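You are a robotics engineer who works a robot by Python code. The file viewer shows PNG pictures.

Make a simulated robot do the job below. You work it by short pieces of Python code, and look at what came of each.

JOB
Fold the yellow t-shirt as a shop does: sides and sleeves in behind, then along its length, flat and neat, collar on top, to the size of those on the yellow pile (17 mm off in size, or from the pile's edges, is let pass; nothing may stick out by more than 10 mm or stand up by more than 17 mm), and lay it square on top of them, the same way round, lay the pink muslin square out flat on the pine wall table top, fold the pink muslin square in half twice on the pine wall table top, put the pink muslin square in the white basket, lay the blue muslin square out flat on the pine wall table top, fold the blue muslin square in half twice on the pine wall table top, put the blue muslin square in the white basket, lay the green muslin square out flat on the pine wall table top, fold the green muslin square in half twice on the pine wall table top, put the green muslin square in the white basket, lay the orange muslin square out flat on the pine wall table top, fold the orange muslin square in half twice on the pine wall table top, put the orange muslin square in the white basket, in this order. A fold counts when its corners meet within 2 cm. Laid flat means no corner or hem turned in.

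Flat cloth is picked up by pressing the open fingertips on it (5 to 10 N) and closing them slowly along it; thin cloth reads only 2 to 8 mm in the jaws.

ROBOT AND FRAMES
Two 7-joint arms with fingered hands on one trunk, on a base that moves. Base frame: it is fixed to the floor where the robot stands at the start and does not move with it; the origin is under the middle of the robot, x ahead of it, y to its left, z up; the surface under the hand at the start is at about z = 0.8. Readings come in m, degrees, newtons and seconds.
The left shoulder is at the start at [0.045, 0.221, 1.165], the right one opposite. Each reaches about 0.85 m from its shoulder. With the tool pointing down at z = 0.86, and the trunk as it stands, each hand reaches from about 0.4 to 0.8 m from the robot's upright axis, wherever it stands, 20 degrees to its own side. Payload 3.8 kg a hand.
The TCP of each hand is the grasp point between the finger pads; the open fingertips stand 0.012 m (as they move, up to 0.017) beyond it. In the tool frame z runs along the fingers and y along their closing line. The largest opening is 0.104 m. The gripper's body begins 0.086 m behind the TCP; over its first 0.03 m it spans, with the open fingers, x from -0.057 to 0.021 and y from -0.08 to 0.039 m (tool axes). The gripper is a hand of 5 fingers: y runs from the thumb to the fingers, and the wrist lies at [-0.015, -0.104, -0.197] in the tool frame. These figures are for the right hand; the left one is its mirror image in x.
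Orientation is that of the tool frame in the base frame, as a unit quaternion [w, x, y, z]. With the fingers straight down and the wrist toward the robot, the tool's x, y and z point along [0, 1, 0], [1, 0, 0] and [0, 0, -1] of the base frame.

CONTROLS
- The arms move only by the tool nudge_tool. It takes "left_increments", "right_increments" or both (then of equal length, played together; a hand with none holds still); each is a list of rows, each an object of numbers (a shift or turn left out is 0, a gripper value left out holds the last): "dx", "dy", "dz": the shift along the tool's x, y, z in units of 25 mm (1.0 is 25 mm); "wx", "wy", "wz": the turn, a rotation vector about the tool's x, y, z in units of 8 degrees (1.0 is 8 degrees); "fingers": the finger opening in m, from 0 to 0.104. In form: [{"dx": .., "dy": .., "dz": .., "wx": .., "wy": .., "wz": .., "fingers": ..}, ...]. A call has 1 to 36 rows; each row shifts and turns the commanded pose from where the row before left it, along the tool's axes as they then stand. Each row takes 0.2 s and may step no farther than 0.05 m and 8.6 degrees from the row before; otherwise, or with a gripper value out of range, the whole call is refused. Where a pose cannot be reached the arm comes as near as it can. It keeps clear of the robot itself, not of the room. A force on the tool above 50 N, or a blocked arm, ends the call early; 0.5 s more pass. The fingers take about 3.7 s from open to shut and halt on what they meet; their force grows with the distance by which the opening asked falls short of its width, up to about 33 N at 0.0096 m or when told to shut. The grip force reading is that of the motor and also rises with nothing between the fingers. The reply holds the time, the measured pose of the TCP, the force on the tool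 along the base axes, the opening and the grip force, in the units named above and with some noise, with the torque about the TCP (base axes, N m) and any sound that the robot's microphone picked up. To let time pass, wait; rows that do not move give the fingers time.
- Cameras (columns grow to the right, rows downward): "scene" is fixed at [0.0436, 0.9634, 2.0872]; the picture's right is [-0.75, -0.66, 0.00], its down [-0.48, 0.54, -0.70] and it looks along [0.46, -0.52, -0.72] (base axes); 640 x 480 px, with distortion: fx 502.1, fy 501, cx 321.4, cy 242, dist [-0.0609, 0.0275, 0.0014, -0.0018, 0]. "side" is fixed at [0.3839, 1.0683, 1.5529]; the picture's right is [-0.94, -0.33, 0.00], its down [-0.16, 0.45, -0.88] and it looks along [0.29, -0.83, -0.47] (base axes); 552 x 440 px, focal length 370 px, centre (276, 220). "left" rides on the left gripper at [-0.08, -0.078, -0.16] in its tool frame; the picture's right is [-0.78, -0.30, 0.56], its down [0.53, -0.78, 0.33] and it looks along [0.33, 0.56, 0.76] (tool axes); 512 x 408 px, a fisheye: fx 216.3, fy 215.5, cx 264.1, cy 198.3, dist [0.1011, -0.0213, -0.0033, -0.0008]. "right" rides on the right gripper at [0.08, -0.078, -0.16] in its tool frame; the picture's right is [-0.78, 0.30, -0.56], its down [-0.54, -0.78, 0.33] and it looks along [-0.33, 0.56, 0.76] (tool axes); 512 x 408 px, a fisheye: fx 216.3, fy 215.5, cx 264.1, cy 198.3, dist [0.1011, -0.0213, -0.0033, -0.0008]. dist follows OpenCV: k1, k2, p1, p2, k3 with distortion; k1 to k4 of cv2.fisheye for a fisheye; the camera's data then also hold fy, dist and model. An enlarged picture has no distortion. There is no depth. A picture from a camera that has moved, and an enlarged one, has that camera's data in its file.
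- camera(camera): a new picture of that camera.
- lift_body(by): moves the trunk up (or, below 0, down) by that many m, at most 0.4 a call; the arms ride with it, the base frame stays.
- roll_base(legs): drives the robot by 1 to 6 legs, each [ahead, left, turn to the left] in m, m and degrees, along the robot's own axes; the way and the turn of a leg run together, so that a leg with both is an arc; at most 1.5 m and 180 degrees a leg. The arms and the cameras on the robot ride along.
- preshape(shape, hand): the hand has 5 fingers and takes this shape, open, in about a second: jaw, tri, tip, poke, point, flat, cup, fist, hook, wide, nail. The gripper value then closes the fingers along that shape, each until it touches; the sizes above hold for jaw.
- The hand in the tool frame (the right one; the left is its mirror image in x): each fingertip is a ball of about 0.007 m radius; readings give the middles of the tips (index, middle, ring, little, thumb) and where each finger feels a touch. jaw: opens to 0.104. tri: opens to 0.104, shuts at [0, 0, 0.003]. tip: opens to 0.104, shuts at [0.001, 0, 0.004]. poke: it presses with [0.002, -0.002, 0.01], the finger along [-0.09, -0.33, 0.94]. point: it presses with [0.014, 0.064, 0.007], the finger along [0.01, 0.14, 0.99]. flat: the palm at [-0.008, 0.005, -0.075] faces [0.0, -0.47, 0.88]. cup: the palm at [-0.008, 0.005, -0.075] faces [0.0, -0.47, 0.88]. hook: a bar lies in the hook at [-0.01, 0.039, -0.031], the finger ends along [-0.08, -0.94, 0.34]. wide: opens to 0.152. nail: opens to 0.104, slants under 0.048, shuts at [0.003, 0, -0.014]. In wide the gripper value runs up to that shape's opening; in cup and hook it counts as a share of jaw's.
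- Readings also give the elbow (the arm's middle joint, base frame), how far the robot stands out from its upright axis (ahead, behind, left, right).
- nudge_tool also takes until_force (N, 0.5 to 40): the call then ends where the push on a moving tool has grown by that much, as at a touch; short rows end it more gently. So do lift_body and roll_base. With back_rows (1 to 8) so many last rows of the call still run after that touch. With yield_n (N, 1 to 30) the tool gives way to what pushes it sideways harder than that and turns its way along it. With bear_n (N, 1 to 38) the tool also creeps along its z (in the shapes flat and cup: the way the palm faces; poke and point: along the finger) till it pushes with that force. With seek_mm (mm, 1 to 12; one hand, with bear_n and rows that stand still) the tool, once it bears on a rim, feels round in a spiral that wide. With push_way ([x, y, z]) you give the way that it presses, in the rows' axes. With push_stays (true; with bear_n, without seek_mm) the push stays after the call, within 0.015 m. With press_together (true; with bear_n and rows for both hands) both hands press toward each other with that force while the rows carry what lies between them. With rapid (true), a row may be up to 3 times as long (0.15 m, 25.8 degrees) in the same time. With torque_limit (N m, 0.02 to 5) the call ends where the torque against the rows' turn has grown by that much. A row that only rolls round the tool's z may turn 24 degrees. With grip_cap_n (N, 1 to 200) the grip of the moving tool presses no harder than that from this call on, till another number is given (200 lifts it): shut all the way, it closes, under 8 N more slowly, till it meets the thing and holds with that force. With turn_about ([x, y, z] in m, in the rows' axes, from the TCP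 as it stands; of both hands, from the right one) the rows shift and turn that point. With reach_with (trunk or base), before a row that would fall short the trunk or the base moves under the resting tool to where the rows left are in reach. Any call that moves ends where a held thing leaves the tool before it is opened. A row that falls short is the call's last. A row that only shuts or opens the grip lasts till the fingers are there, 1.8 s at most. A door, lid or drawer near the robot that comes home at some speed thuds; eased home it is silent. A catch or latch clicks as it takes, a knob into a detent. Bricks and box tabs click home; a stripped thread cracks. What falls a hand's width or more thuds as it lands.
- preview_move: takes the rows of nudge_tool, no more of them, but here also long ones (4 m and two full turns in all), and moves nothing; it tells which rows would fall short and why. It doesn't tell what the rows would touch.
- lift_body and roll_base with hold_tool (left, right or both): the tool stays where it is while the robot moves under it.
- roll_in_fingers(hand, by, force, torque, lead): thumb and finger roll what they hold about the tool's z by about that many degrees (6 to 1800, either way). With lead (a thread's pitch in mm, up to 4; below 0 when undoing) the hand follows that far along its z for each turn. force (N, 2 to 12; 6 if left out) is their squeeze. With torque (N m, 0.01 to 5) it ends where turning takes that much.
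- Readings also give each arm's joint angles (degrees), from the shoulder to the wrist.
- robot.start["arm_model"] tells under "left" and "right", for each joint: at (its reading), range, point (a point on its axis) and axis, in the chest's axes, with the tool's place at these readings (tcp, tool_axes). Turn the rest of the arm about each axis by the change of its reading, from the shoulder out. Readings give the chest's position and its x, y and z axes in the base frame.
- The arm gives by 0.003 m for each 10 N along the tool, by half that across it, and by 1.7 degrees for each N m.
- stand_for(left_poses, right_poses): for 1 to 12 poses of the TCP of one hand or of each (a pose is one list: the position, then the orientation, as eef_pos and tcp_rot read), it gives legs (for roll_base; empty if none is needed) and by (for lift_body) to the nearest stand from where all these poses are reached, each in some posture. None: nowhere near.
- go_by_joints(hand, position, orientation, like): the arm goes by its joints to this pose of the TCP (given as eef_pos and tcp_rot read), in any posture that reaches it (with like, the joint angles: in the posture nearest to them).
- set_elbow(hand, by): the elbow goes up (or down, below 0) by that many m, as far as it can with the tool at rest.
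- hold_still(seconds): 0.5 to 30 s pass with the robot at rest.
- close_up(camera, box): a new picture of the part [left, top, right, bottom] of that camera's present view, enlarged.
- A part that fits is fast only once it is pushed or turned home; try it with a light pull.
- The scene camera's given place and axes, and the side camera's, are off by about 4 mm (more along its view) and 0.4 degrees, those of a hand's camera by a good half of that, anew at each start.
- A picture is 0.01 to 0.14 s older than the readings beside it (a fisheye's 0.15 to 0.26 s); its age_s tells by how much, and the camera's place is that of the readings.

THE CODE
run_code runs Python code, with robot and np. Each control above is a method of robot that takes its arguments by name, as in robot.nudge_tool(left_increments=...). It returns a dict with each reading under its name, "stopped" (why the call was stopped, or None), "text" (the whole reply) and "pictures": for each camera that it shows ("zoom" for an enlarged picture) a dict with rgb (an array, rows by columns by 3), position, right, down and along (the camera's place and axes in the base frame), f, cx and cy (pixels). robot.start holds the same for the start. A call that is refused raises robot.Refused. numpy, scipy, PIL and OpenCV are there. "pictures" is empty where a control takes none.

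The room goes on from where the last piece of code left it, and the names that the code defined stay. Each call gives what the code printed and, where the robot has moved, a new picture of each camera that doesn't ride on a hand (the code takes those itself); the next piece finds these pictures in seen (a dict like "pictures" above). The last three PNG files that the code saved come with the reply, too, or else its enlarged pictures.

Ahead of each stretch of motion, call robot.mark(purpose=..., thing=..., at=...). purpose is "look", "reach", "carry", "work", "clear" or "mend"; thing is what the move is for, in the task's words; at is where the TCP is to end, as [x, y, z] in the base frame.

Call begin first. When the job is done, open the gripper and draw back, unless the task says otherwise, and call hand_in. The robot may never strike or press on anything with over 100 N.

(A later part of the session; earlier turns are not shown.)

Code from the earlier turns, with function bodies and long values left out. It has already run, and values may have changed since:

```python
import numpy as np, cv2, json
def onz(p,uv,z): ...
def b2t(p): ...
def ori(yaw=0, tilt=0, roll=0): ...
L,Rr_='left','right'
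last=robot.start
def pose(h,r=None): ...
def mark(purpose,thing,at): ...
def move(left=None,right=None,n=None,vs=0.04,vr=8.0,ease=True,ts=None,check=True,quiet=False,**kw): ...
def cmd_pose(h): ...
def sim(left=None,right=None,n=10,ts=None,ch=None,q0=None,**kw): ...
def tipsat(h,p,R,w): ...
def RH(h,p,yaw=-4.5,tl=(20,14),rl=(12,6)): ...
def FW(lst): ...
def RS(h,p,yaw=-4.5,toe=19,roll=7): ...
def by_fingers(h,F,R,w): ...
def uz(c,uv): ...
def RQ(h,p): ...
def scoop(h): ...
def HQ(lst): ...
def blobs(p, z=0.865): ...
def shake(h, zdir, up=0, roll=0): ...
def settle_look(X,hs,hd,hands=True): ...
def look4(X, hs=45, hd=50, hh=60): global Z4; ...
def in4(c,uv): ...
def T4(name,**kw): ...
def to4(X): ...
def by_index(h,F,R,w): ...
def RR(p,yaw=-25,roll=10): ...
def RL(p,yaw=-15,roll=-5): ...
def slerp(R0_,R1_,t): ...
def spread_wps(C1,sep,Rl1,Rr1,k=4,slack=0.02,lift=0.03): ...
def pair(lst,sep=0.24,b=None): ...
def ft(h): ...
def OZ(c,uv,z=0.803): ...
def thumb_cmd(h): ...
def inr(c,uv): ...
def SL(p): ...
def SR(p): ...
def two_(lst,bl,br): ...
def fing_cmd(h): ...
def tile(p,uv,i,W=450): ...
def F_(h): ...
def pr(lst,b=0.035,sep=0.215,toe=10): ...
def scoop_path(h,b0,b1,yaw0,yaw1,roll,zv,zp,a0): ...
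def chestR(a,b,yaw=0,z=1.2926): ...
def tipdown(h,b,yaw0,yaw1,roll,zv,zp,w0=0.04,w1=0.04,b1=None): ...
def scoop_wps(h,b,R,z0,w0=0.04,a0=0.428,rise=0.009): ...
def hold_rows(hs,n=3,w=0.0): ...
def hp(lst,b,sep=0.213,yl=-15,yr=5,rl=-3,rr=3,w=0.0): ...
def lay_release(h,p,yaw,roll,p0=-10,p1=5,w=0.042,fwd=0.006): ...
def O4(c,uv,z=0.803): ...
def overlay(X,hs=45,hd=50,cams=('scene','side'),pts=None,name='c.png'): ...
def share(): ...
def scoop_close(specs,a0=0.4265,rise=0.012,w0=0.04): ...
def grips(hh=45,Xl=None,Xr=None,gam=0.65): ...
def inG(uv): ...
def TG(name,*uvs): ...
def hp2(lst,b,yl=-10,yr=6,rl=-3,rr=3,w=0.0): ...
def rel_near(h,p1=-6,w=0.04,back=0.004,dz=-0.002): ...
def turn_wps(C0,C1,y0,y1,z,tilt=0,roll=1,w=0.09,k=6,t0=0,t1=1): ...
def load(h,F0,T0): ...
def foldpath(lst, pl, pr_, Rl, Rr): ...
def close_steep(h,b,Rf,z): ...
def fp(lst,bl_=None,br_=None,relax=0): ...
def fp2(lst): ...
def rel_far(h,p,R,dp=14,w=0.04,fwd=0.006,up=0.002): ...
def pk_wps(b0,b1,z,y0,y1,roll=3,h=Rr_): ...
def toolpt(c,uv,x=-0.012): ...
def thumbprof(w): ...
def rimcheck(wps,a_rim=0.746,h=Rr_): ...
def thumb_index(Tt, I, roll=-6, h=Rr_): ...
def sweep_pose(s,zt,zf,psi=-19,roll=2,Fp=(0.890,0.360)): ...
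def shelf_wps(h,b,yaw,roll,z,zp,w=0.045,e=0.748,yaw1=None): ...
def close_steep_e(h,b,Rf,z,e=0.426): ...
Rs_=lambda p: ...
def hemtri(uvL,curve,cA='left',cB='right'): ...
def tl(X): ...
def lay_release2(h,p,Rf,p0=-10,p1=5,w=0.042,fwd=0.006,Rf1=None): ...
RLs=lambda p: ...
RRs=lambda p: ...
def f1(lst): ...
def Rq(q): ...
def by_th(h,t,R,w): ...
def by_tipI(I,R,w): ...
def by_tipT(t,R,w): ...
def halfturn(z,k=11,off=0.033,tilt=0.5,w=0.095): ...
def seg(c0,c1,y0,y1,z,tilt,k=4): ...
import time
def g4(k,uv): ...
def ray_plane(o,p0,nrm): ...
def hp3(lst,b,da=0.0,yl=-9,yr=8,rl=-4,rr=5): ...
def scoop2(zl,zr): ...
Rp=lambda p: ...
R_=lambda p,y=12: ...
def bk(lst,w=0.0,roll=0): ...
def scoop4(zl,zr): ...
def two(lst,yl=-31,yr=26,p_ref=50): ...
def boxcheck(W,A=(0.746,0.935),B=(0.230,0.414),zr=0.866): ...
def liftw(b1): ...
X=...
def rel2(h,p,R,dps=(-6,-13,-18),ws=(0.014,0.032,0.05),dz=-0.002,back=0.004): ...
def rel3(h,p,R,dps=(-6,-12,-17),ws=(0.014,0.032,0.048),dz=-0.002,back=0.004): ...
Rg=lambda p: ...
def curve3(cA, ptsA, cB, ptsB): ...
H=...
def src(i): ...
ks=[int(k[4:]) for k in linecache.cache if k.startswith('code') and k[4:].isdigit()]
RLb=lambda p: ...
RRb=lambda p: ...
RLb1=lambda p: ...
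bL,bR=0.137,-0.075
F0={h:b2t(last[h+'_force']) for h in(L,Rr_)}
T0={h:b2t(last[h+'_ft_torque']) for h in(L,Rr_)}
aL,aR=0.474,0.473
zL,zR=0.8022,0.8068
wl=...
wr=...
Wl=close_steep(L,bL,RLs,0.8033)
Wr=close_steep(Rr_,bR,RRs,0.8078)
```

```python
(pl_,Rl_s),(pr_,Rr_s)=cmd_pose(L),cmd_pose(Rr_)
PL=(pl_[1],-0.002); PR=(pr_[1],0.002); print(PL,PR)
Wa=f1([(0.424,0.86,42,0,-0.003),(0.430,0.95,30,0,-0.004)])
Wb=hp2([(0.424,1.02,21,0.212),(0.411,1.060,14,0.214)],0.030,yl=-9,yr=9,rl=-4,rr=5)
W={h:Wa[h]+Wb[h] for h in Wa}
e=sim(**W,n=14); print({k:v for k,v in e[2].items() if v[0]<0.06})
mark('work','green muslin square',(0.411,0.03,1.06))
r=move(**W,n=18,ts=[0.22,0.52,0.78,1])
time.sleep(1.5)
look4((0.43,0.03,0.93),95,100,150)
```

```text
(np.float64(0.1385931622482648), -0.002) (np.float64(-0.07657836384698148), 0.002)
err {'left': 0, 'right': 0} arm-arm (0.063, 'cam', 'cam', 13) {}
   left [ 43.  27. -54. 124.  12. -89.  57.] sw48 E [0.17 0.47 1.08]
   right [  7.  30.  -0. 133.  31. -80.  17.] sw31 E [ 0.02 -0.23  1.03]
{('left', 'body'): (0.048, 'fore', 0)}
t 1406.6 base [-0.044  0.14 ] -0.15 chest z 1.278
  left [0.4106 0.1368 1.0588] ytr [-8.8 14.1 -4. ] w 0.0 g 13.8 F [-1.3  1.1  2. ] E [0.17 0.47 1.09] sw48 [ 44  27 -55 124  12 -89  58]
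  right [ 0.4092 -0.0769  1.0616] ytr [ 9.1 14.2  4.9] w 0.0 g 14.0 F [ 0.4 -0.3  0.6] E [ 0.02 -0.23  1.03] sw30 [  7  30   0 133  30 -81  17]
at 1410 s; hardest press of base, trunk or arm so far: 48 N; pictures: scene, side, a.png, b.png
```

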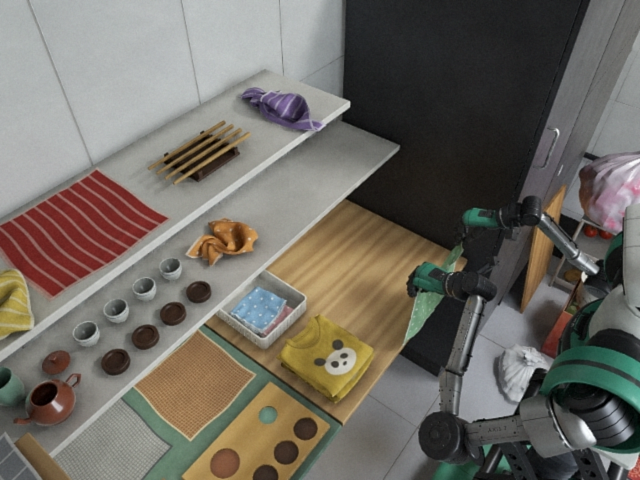

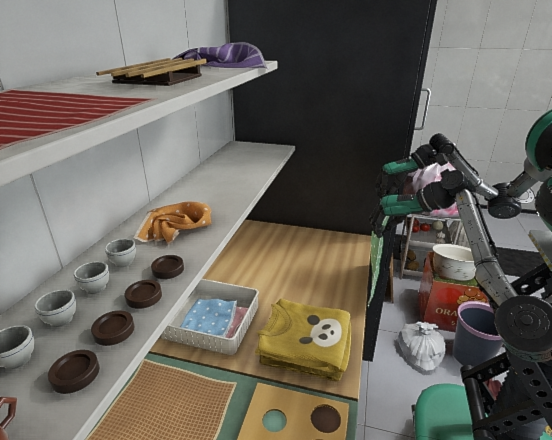

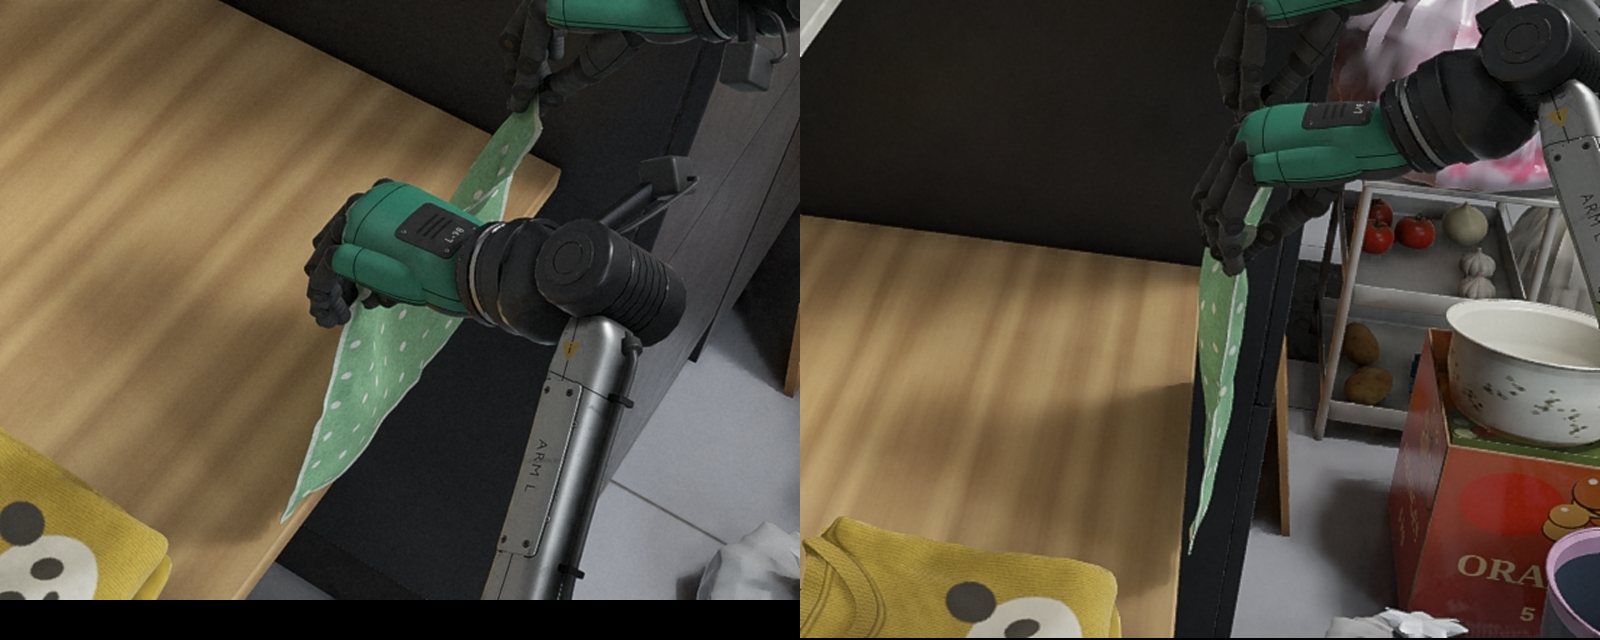

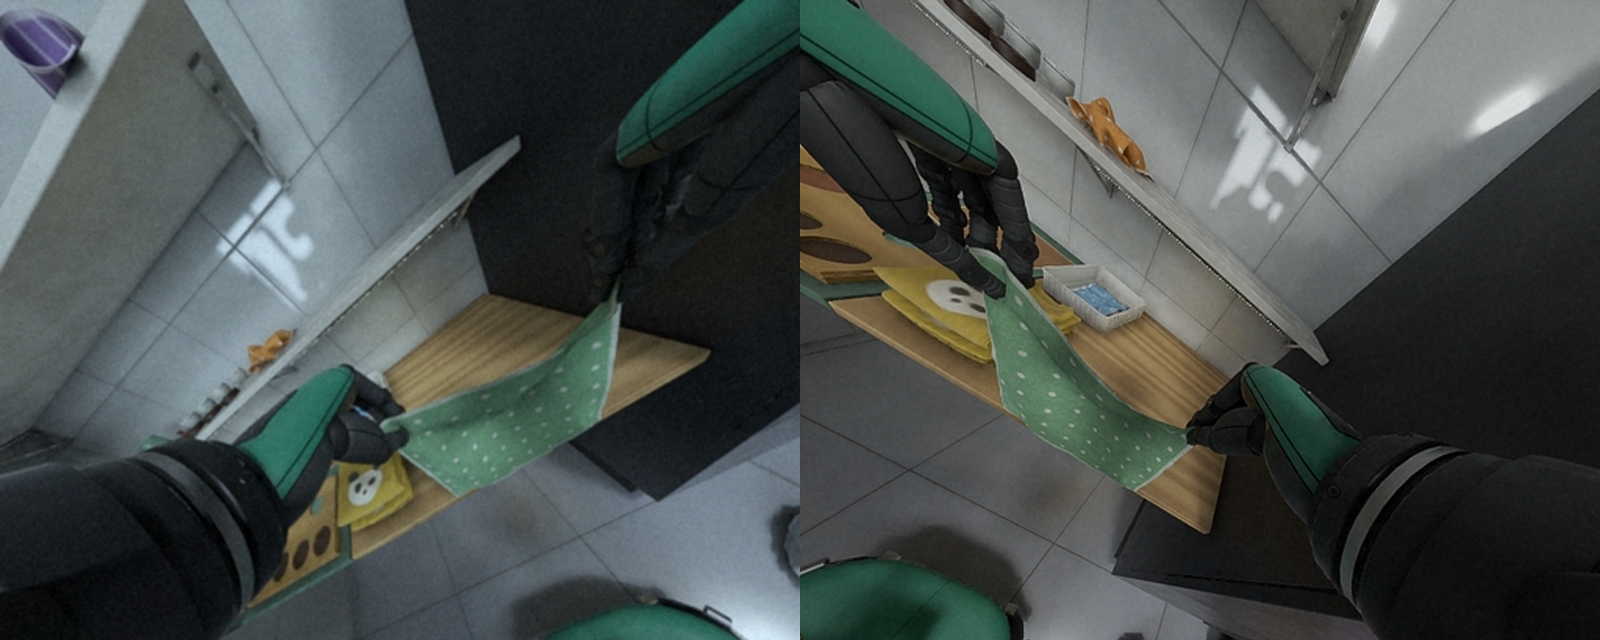

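```python
BLc=T4('BL',scene=(282,523),side=(1190,554),left=(458,497),right=(1003,403))
BRc=T4('BR',left=(601,417),right=(1134,491))
grips(45)
```

```text
BL [0.4212 0.1744 0.8235] [array([4.5, 4.1]), array([-1. , -1.6]), array([-2.5, -1.4]), array([0.5, 1.8])]
BR [ 0.4019 -0.0836  0.8495] [array([-0.8, -0.7]), array([-0.5,  0.7])]
at 1410 s; hardest press of base, trunk or arm so far: 48 N; pictures: c.png
```

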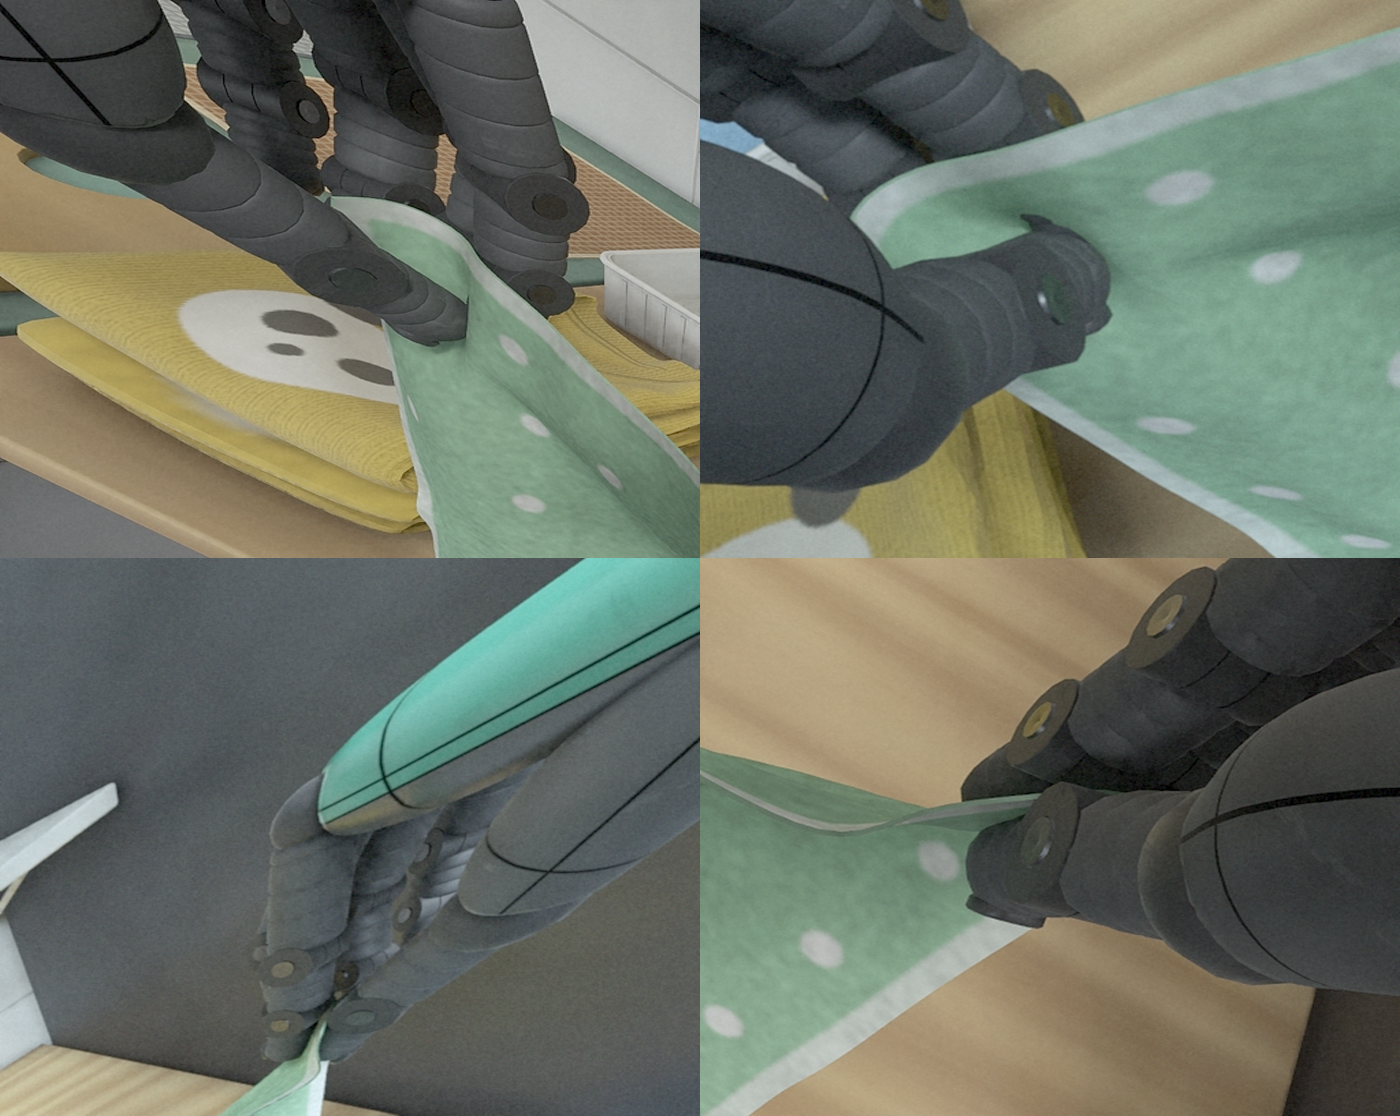

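```python
look4((0.41,-0.08,0.97),50,55,75)
print(last['right_gripper_force'],last['right_width'])
```

```text
14.0 0.0
at 1410 s; hardest press of base, trunk or arm so far: 48 N; pictures: a.png, b.png
```

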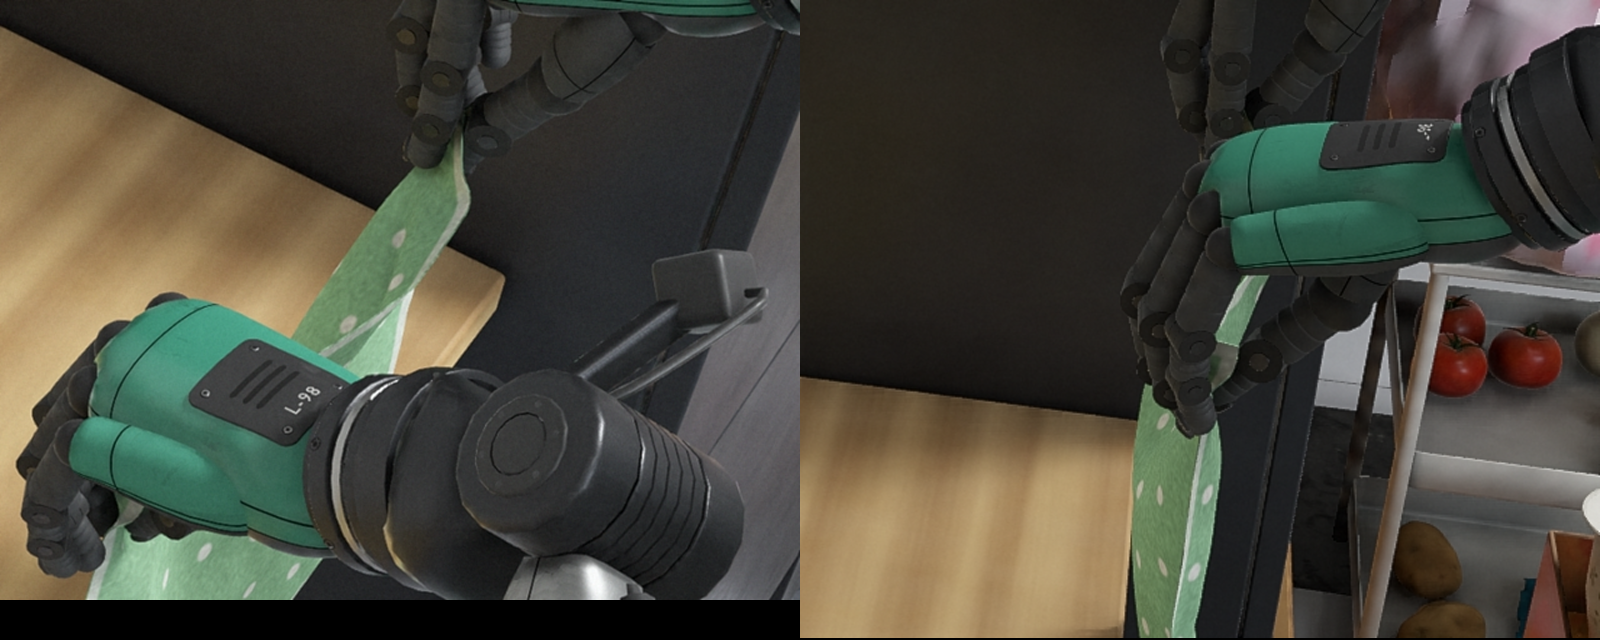

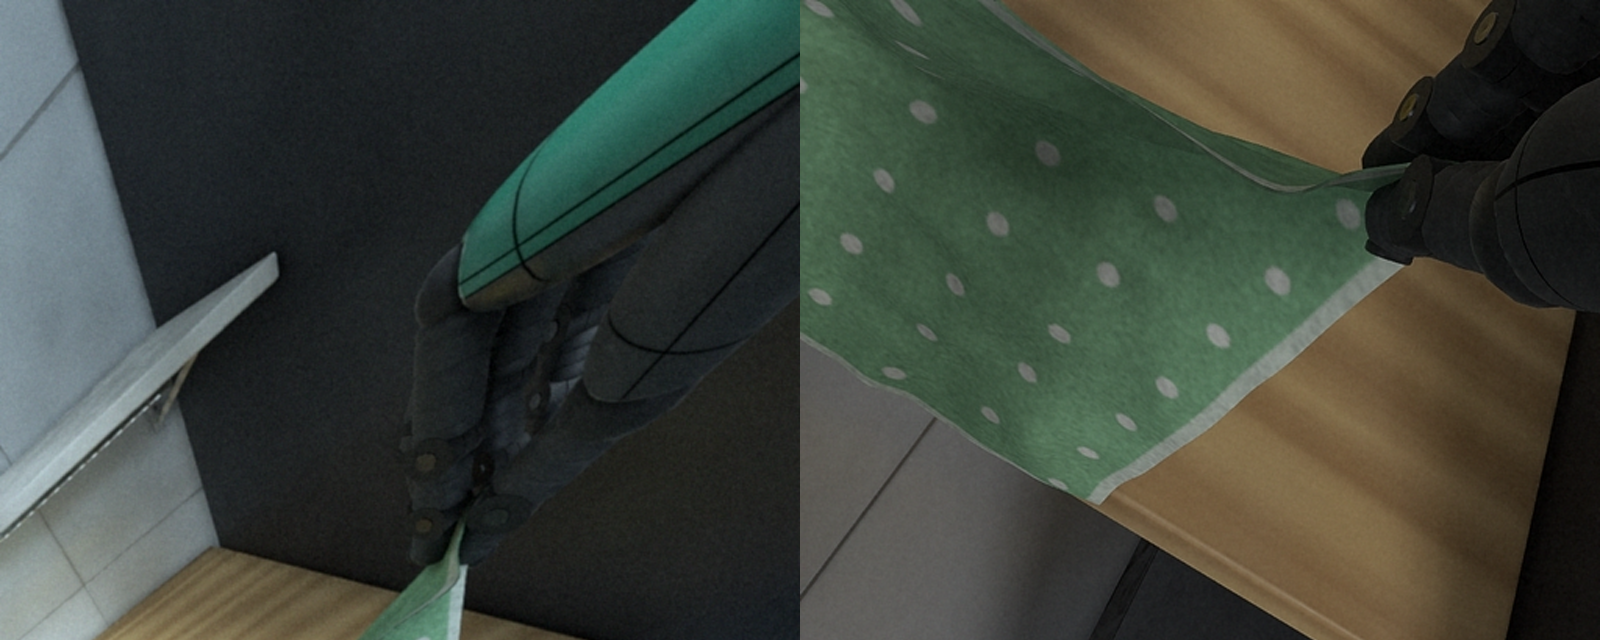

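```python
p,R=pose(Rr_)
def ray(o):
    cam_,px=o; X0=onz(cam_,px,0.0); X1=onz(cam_,px,0.5); d=X0-X1; d/=np.linalg.norm(d); return b2t(cam_['position']),d
pts=[(1348,213),(1277,280),(1218,335),(1167,386),(1126,422),(1087,452),(1056,483)]
for aa_ in (0.405,0.412,0.42):
    print(aa_,[ray_plane(in4('right',uv),np.array([aa_,0,0]),np.array([1.,0,0]))[1:].round(3).tolist() for uv in pts+[(1102,503)]])
X=ray_plane(in4('right',pts[0]),p,R[:,1]); print('first dot',X,R.T@(X-p))
for uv in [(1400,262),(1350,297),(1400,172),(1330,182)]:
    X=ray_plane(in4('right',uv),p,R[:,1]); print(uv,X.round(3),(R.T@(X-p)).round(3))
print('top hem'); H=curve3('scene',[(458,130),(462,170),(467,205),(440,255),(400,305),(350,347)],'right',[(1405,170),(1340,180),(1300,192),(1260,180),(1200,142),(1100,80),(1000,10)])
print((H-p)@R)
```

```text
Traceback (most recent call last):
  File "code611", line 6, in <module>
    print(aa_,[ray_plane(in4('right',uv),np.array([aa_,0,0]),np.array([1.,0,0]))[1:].round(3).tolist() for uv in pts+[(1102,503)]])
               ~~~~~~~~~^^^^^^^^^^^^^^^^^^^^^^^^^^^^^^^^^^^^^^^^^^^^^^^^^^^^^^^^
  File "code487", line 14, in ray_plane
    cam_,px=o; X0=onz(cam_,px,0.0); c=np.array(cam_['position']);
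                  ~~~^^^^^^^^^^^^^
  File "code3", line 34, in onz
    d=ray(p,uv); o=np.asarray(p['position'])
TypeError: ray() takes 1 positional argument but 2 were given
at 1410 s; hardest press of base, trunk or arm so far: 48 N; pictures: none, as the robot has not moved
```

```python
import ast
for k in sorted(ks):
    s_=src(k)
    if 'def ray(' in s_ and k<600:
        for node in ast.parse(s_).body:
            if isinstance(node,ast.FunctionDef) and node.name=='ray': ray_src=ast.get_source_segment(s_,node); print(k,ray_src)
exec(ray_src)
pts=[(1348,213),(1277,280),(1218,335),(1167,386),(1126,422),(1087,452),(1056,483)]
for aa_ in (0.405,0.412,0.42):
    print(aa_,[ray_plane(in4('right',uv),np.array([aa_,0,0]),np.array([1.,0,0]))[1:].round(3).tolist() for uv in pts+[(1102,503)]])
X=ray_plane(in4('right',pts[0]),p,R[:,1]); print('first dot',X,R.T@(X-p))
for uv in [(1400,262),(1350,297),(1400,172),(1330,182)]:
    X=ray_plane(in4('right',uv),p,R[:,1]); print(uv,X.round(3),(R.T@(X-p)).round(3))
print('top hem'); H=curve3('scene',[(458,130),(462,170),(467,205),(440,255),(400,305),(350,347)],'right',[(1405,170),(1340,180),(1300,192),(1260,180),(1200,142),(1100,80),(1000,10)])
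print((H-p)@R)
```

```text
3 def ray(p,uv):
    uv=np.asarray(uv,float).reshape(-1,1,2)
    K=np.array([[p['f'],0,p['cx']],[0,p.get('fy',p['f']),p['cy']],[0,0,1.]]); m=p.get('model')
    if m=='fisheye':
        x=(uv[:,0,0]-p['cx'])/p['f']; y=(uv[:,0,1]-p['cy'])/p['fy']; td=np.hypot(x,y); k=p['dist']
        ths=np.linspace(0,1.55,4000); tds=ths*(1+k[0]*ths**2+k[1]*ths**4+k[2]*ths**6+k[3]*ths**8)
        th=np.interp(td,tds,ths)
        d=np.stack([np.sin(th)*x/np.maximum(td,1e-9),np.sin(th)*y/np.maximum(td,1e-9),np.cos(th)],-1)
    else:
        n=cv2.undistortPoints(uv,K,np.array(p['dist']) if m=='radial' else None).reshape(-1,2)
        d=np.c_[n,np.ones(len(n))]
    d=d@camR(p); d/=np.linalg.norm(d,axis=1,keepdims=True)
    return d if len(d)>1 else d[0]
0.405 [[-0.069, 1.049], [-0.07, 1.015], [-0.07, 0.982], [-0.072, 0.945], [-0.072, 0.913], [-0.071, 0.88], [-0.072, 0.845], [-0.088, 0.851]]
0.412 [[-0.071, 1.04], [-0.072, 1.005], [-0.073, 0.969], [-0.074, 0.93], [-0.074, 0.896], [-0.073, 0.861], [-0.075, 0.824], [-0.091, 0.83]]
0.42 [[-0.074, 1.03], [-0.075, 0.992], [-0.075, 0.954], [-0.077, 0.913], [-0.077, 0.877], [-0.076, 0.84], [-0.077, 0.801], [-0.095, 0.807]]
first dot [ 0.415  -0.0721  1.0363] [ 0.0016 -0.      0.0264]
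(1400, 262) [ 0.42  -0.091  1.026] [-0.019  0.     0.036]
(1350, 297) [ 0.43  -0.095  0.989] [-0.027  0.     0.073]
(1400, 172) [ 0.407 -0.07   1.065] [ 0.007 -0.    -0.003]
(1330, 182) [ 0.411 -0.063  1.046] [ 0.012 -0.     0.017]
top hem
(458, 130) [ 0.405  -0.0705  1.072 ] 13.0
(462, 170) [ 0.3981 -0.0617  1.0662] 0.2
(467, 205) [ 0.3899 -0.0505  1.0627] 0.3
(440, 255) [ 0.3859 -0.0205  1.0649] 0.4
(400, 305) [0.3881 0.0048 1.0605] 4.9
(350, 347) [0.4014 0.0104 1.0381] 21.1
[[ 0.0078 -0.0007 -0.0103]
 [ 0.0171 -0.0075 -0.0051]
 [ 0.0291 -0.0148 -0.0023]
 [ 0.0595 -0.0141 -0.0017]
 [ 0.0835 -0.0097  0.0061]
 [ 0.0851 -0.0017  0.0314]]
at 1410 s; hardest press of base, trunk or arm so far: 48 N; pictures: none, as the robot has not moved
```

```python
def hp4(lst,yl=-9,yr=9,rl=-4,rr=5):
    # rows: aL,bL,zL,aR,bR,zR,pitch
    return dict(left=[((r_[0],r_[1],r_[2]),ori(yl,r_[6],rl),0.0) for r_ in lst],right=[((r_[3],r_[4],r_[5]),ori(yr,r_[6],rr),0.0) for r_ in lst])
W=hp4([(0.400,0.138,1.050,0.400,-0.082,1.062,12),(0.402,0.138,1.028,0.402,-0.086,1.044,10),(0.435,0.138,1.022,0.436,-0.086,1.038,9),(0.48,0.138,1.008,0.484,-0.086,1.023,8),(0.53,0.138,0.978,0.537,-0.086,0.990,6),(0.575,0.138,0.939,0.585,-0.086,0.948,5),(0.604,0.138,0.907,0.617,-0.086,0.913,5),(0.626,0.138,0.905,0.639,-0.086,0.911,7)])
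e=sim(**W,n=24); print({k:v for k,v in e[2].items() if v[0]<0.06})
mark('work','green muslin square',(0.63,0.03,0.908))
r=move(**W,n=26,ts=[0.12,0.24,0.35,0.47,0.60,0.73,0.87,1])
time.sleep(0.4)
look4((0.52,0.03,0.83),70,75,150)
```

```text
err {'left': 0.0002, 'right': 0.0001} arm-arm (0.07, 'cam', 'cam', 21) {}
   left [ 57.   4. -55.  48.  24. -47.  36.] sw48 E [0.22 0.35 1.13]
   right [ 45.  15. -17.  54.  31. -51.  -5.] sw23 E [ 0.19 -0.15  1.09]
{}
t 1415.5 base [-0.044  0.14 ] -0.15 chest z 1.278
  left [0.6261 0.1374 0.9043] ytr [-9.   6.5 -3.8] w 0.0 g 13.5 F [-0.2 -0.6  0.7] E [0.22 0.35 1.12] sw47 [ 57   3 -55  47  24 -47  35]
  right [ 0.6392 -0.0867  0.9102] ytr [8.8 7.  4.7] w 0.0 g 14.0 F [0.3 0.4 0.7] E [ 0.19 -0.15  1.09] sw24 [ 45  15 -17  55  30 -51  -5]
at 1415 s; hardest press of base, trunk or arm so far: 48 N; pictures: scene, side, a.png, b.png
```

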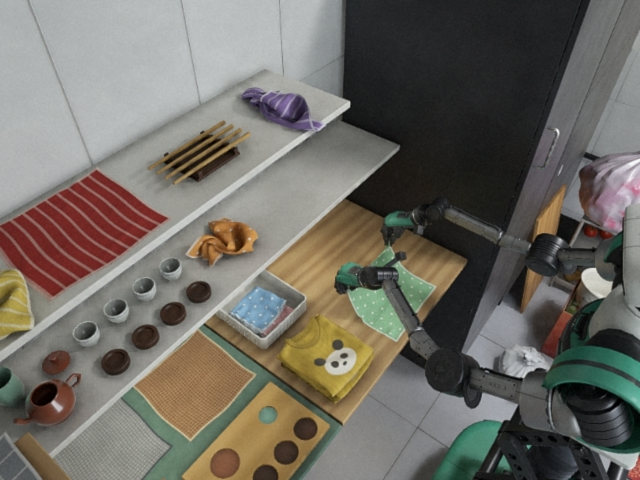

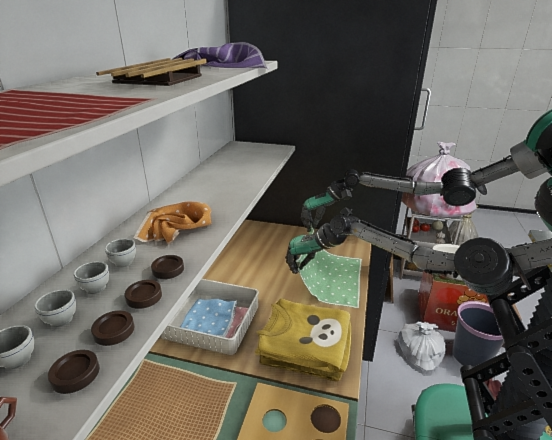

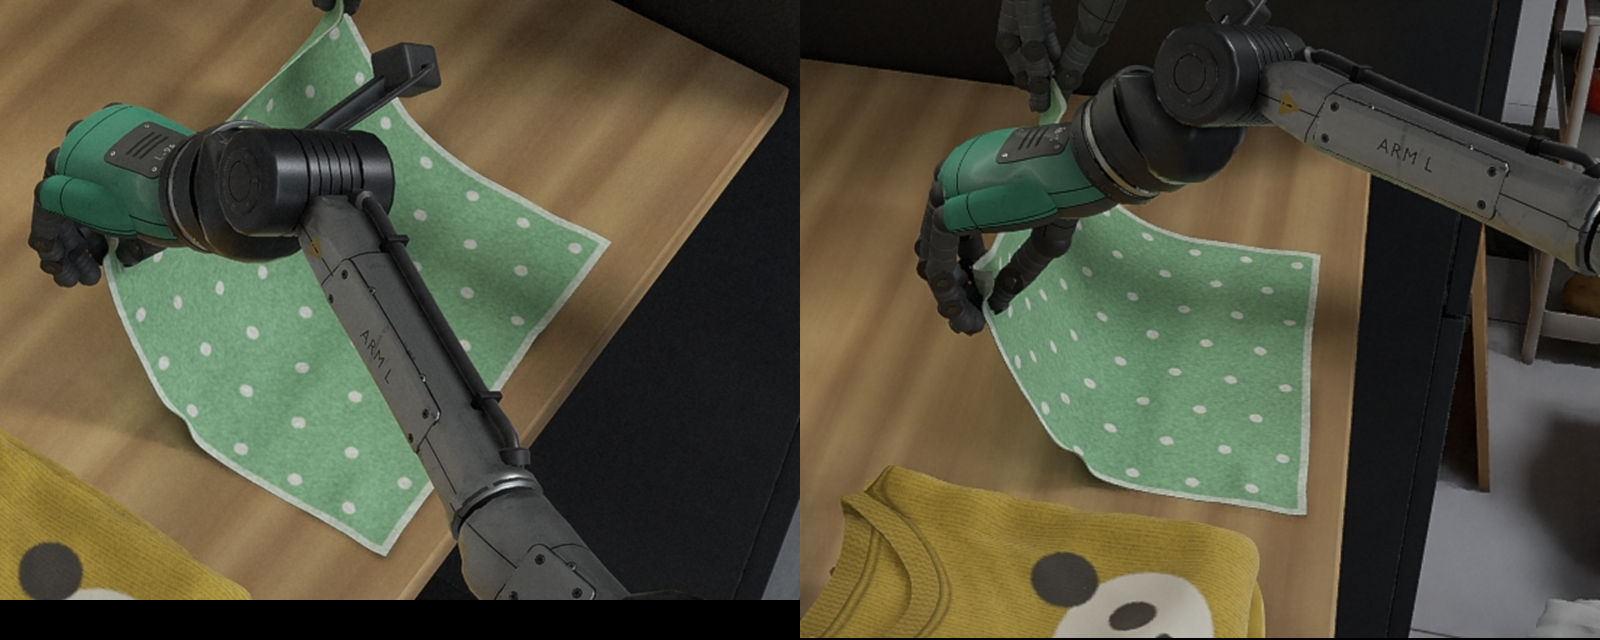

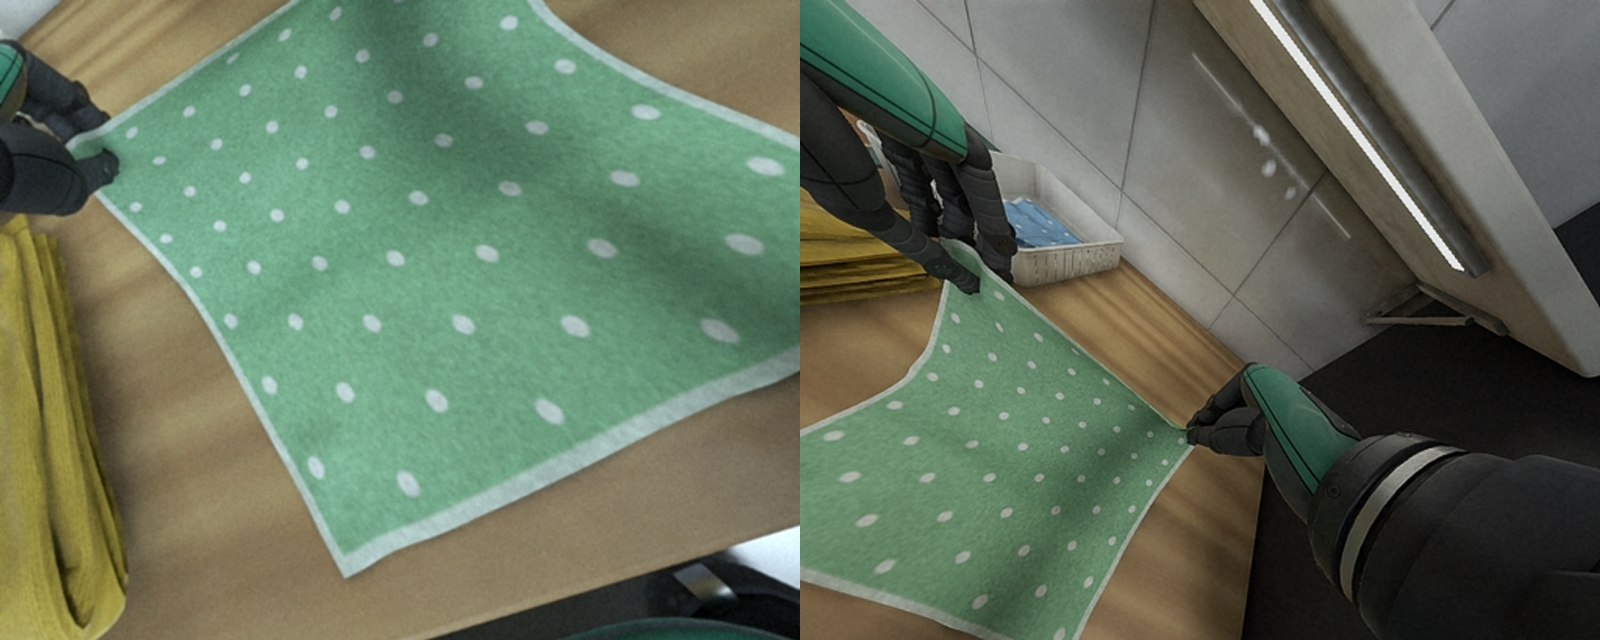

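```python
BLc=T4('BL',scene=(386,556),side=(1307,514),left=(345,578)); O4('scene',(386,556),0.802)
BRc=T4('BR',scene=(611,243),side=(1320,255)); O4('scene',(611,243),0.802)
for nm,s_,d_ in (('rdot1',(575,248),(1297,265)),('rdot2',(527,223),(1246,260)),('rdot3',(473,196),(1195,253)),('rdot4',(426,165),(1148,237)),('ldot1',(348,507),(1252,488)),('ldot2',(295,479),(1192,482)),('ldot3',(241,449),(1132,471)),('ldot4',(192,411),(1076,451))): T4(nm,scene=s_,side=d_)
grips(45)
```

```text
BL [0.4446 0.1573 0.8022] [array([ 2.3, -0.1]), array([1.2, 0.1]), array([-3.7, -4.7])]
scene (386, 556) [0.4457 0.1583 0.802 ]
BR [ 0.4541 -0.105   0.8012] [array([-0.2, -0.5]), array([0.4, 0.3])]
scene (611, 243) [ 0.4534 -0.104   0.802 ]
rdot1 [ 0.4684 -0.088   0.8021] [array([-0. , -0.1]), array([0.2, 0.1])]
rdot2 [ 0.5016 -0.0916  0.7974] [array([-0.3, -0.6]), array([0.6, 0.4])]
rdot3 [ 0.536  -0.0879  0.7999] [array([ 0., -0.]), array([0.1, 0.1])]
rdot4 [ 0.5676 -0.0844  0.8093] [array([-0.2, -0.5]), array([0.5, 0.3])]
ldot1 [0.4772 0.1459 0.8042] [array([0.2, 0.4]), array([-0.1, -0.2])]
ldot2 [0.5106 0.1458 0.8009] [array([0.1, 0.1]), array([ 0.1, -0. ])]
ldot3 [0.5444 0.1483 0.8031] [array([-0.2, -0.5]), array([0.5, 0.4])]
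ldot4 [0.5771 0.1485 0.8108] [array([-0.3, -0.5]), array([0.5, 0.4])]
at 1415 s; hardest press of base, trunk or arm so far: 48 N; pictures: c.png
```

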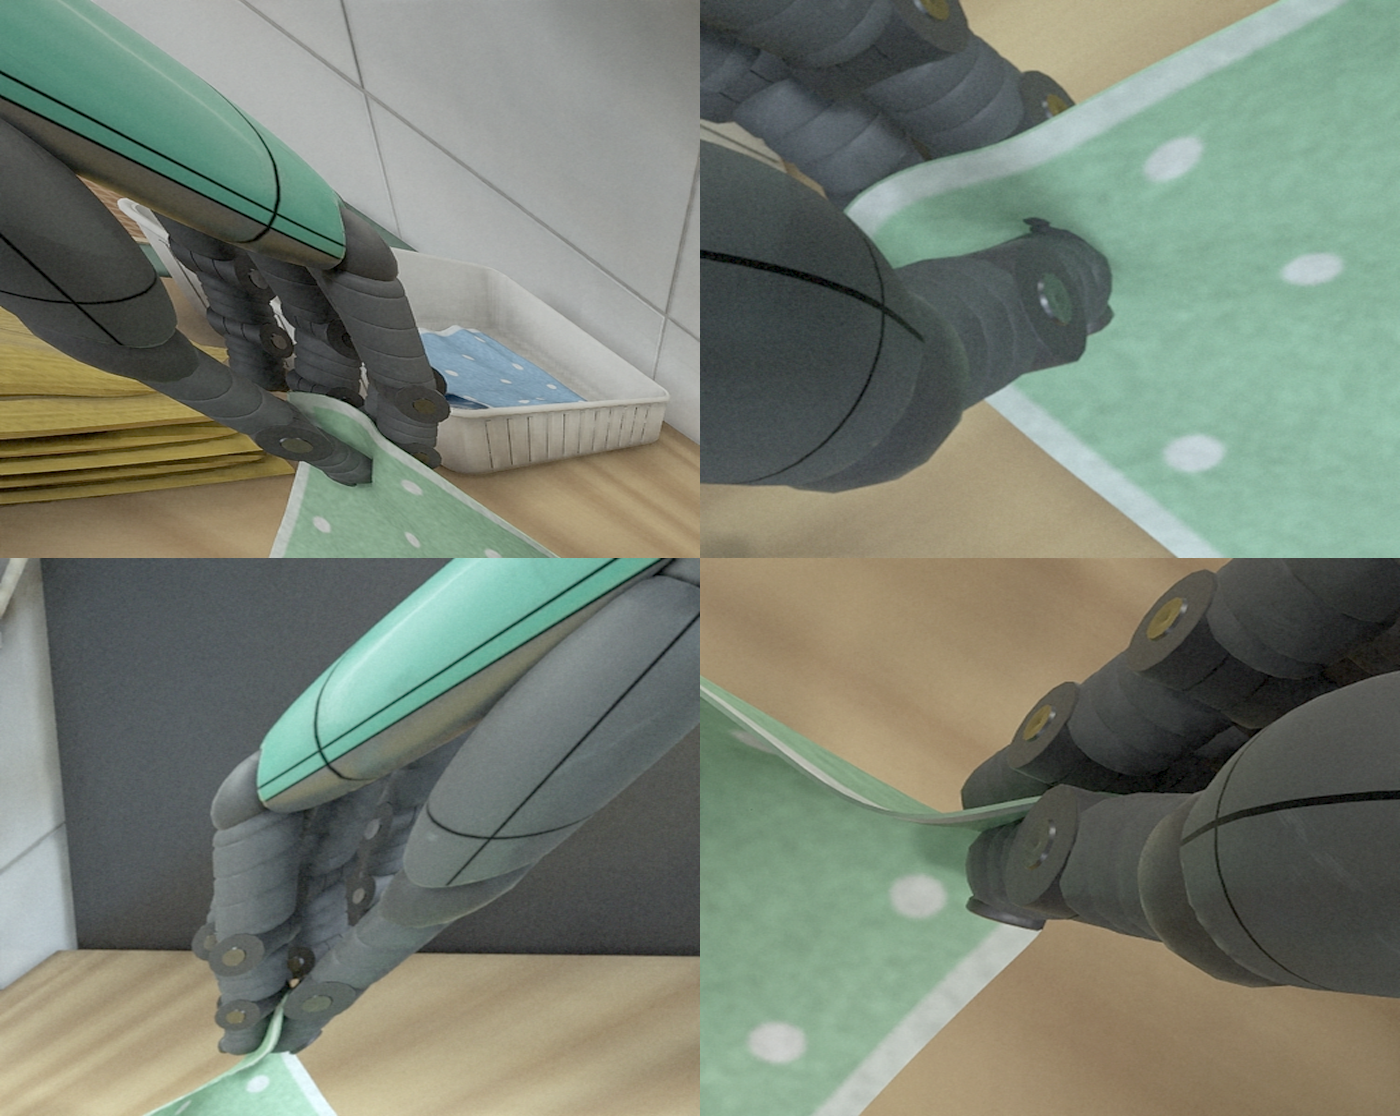

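```python
W=hp4([(0.594,0.137,0.9095,0.606,-0.088,0.921,9),(0.562,0.135,0.9075,0.571,-0.090,0.919,11),(0.522,0.134,0.8945,0.528,-0.091,0.906,13),(0.492,0.132,0.8675,0.495,-0.093,0.877,14),(0.476,0.131,0.8405,0.478,-0.094,0.847,14)])
e=sim(**W,n=16)
mark('work','green muslin square',(0.477,0.02,0.843))
r=move(**W,n=18)
time.sleep(0.4)
look4((0.49,0.03,0.81),62,66,150)
grips(75,Xl=(0.46,0.15,0.81),Xr=(0.46,-0.095,0.81))
```

```text
err {'left': 0.0002, 'right': 0.0002} arm-arm (0.07, 'cam', 'cam', 0) {}
   left [ 31.  20. -60.  89.  -5. -53.  61.] sw44 E [0.13 0.43 1.04]
   right [  4.  25. -10.  97.  26. -44.   5.] sw31 E [ 0.01 -0.2   1.01]
t 1420.0 base [-0.044  0.14 ] -0.15 chest z 1.278
  left [0.4762 0.1309 0.8402] ytr [-9.2 14.3 -4.1] w 0.0 g 14.1 F [-0.3 -1.1  0.9] E [0.13 0.44 1.04] sw45 [ 32  20 -61  89  -5 -53  62]
  right [ 0.4779 -0.0938  0.8477] ytr [ 8.9 13.8  5.2] w 0.0 g 14.2 F [0.6 1.  0.7] E [ 0.01 -0.2   1.01] sw31 [  4  25 -10  98  26 -44   5]
at 1420 s; hardest press of base, trunk or arm so far: 48 N; pictures: scene, side, a.png, b.png, c.png
```

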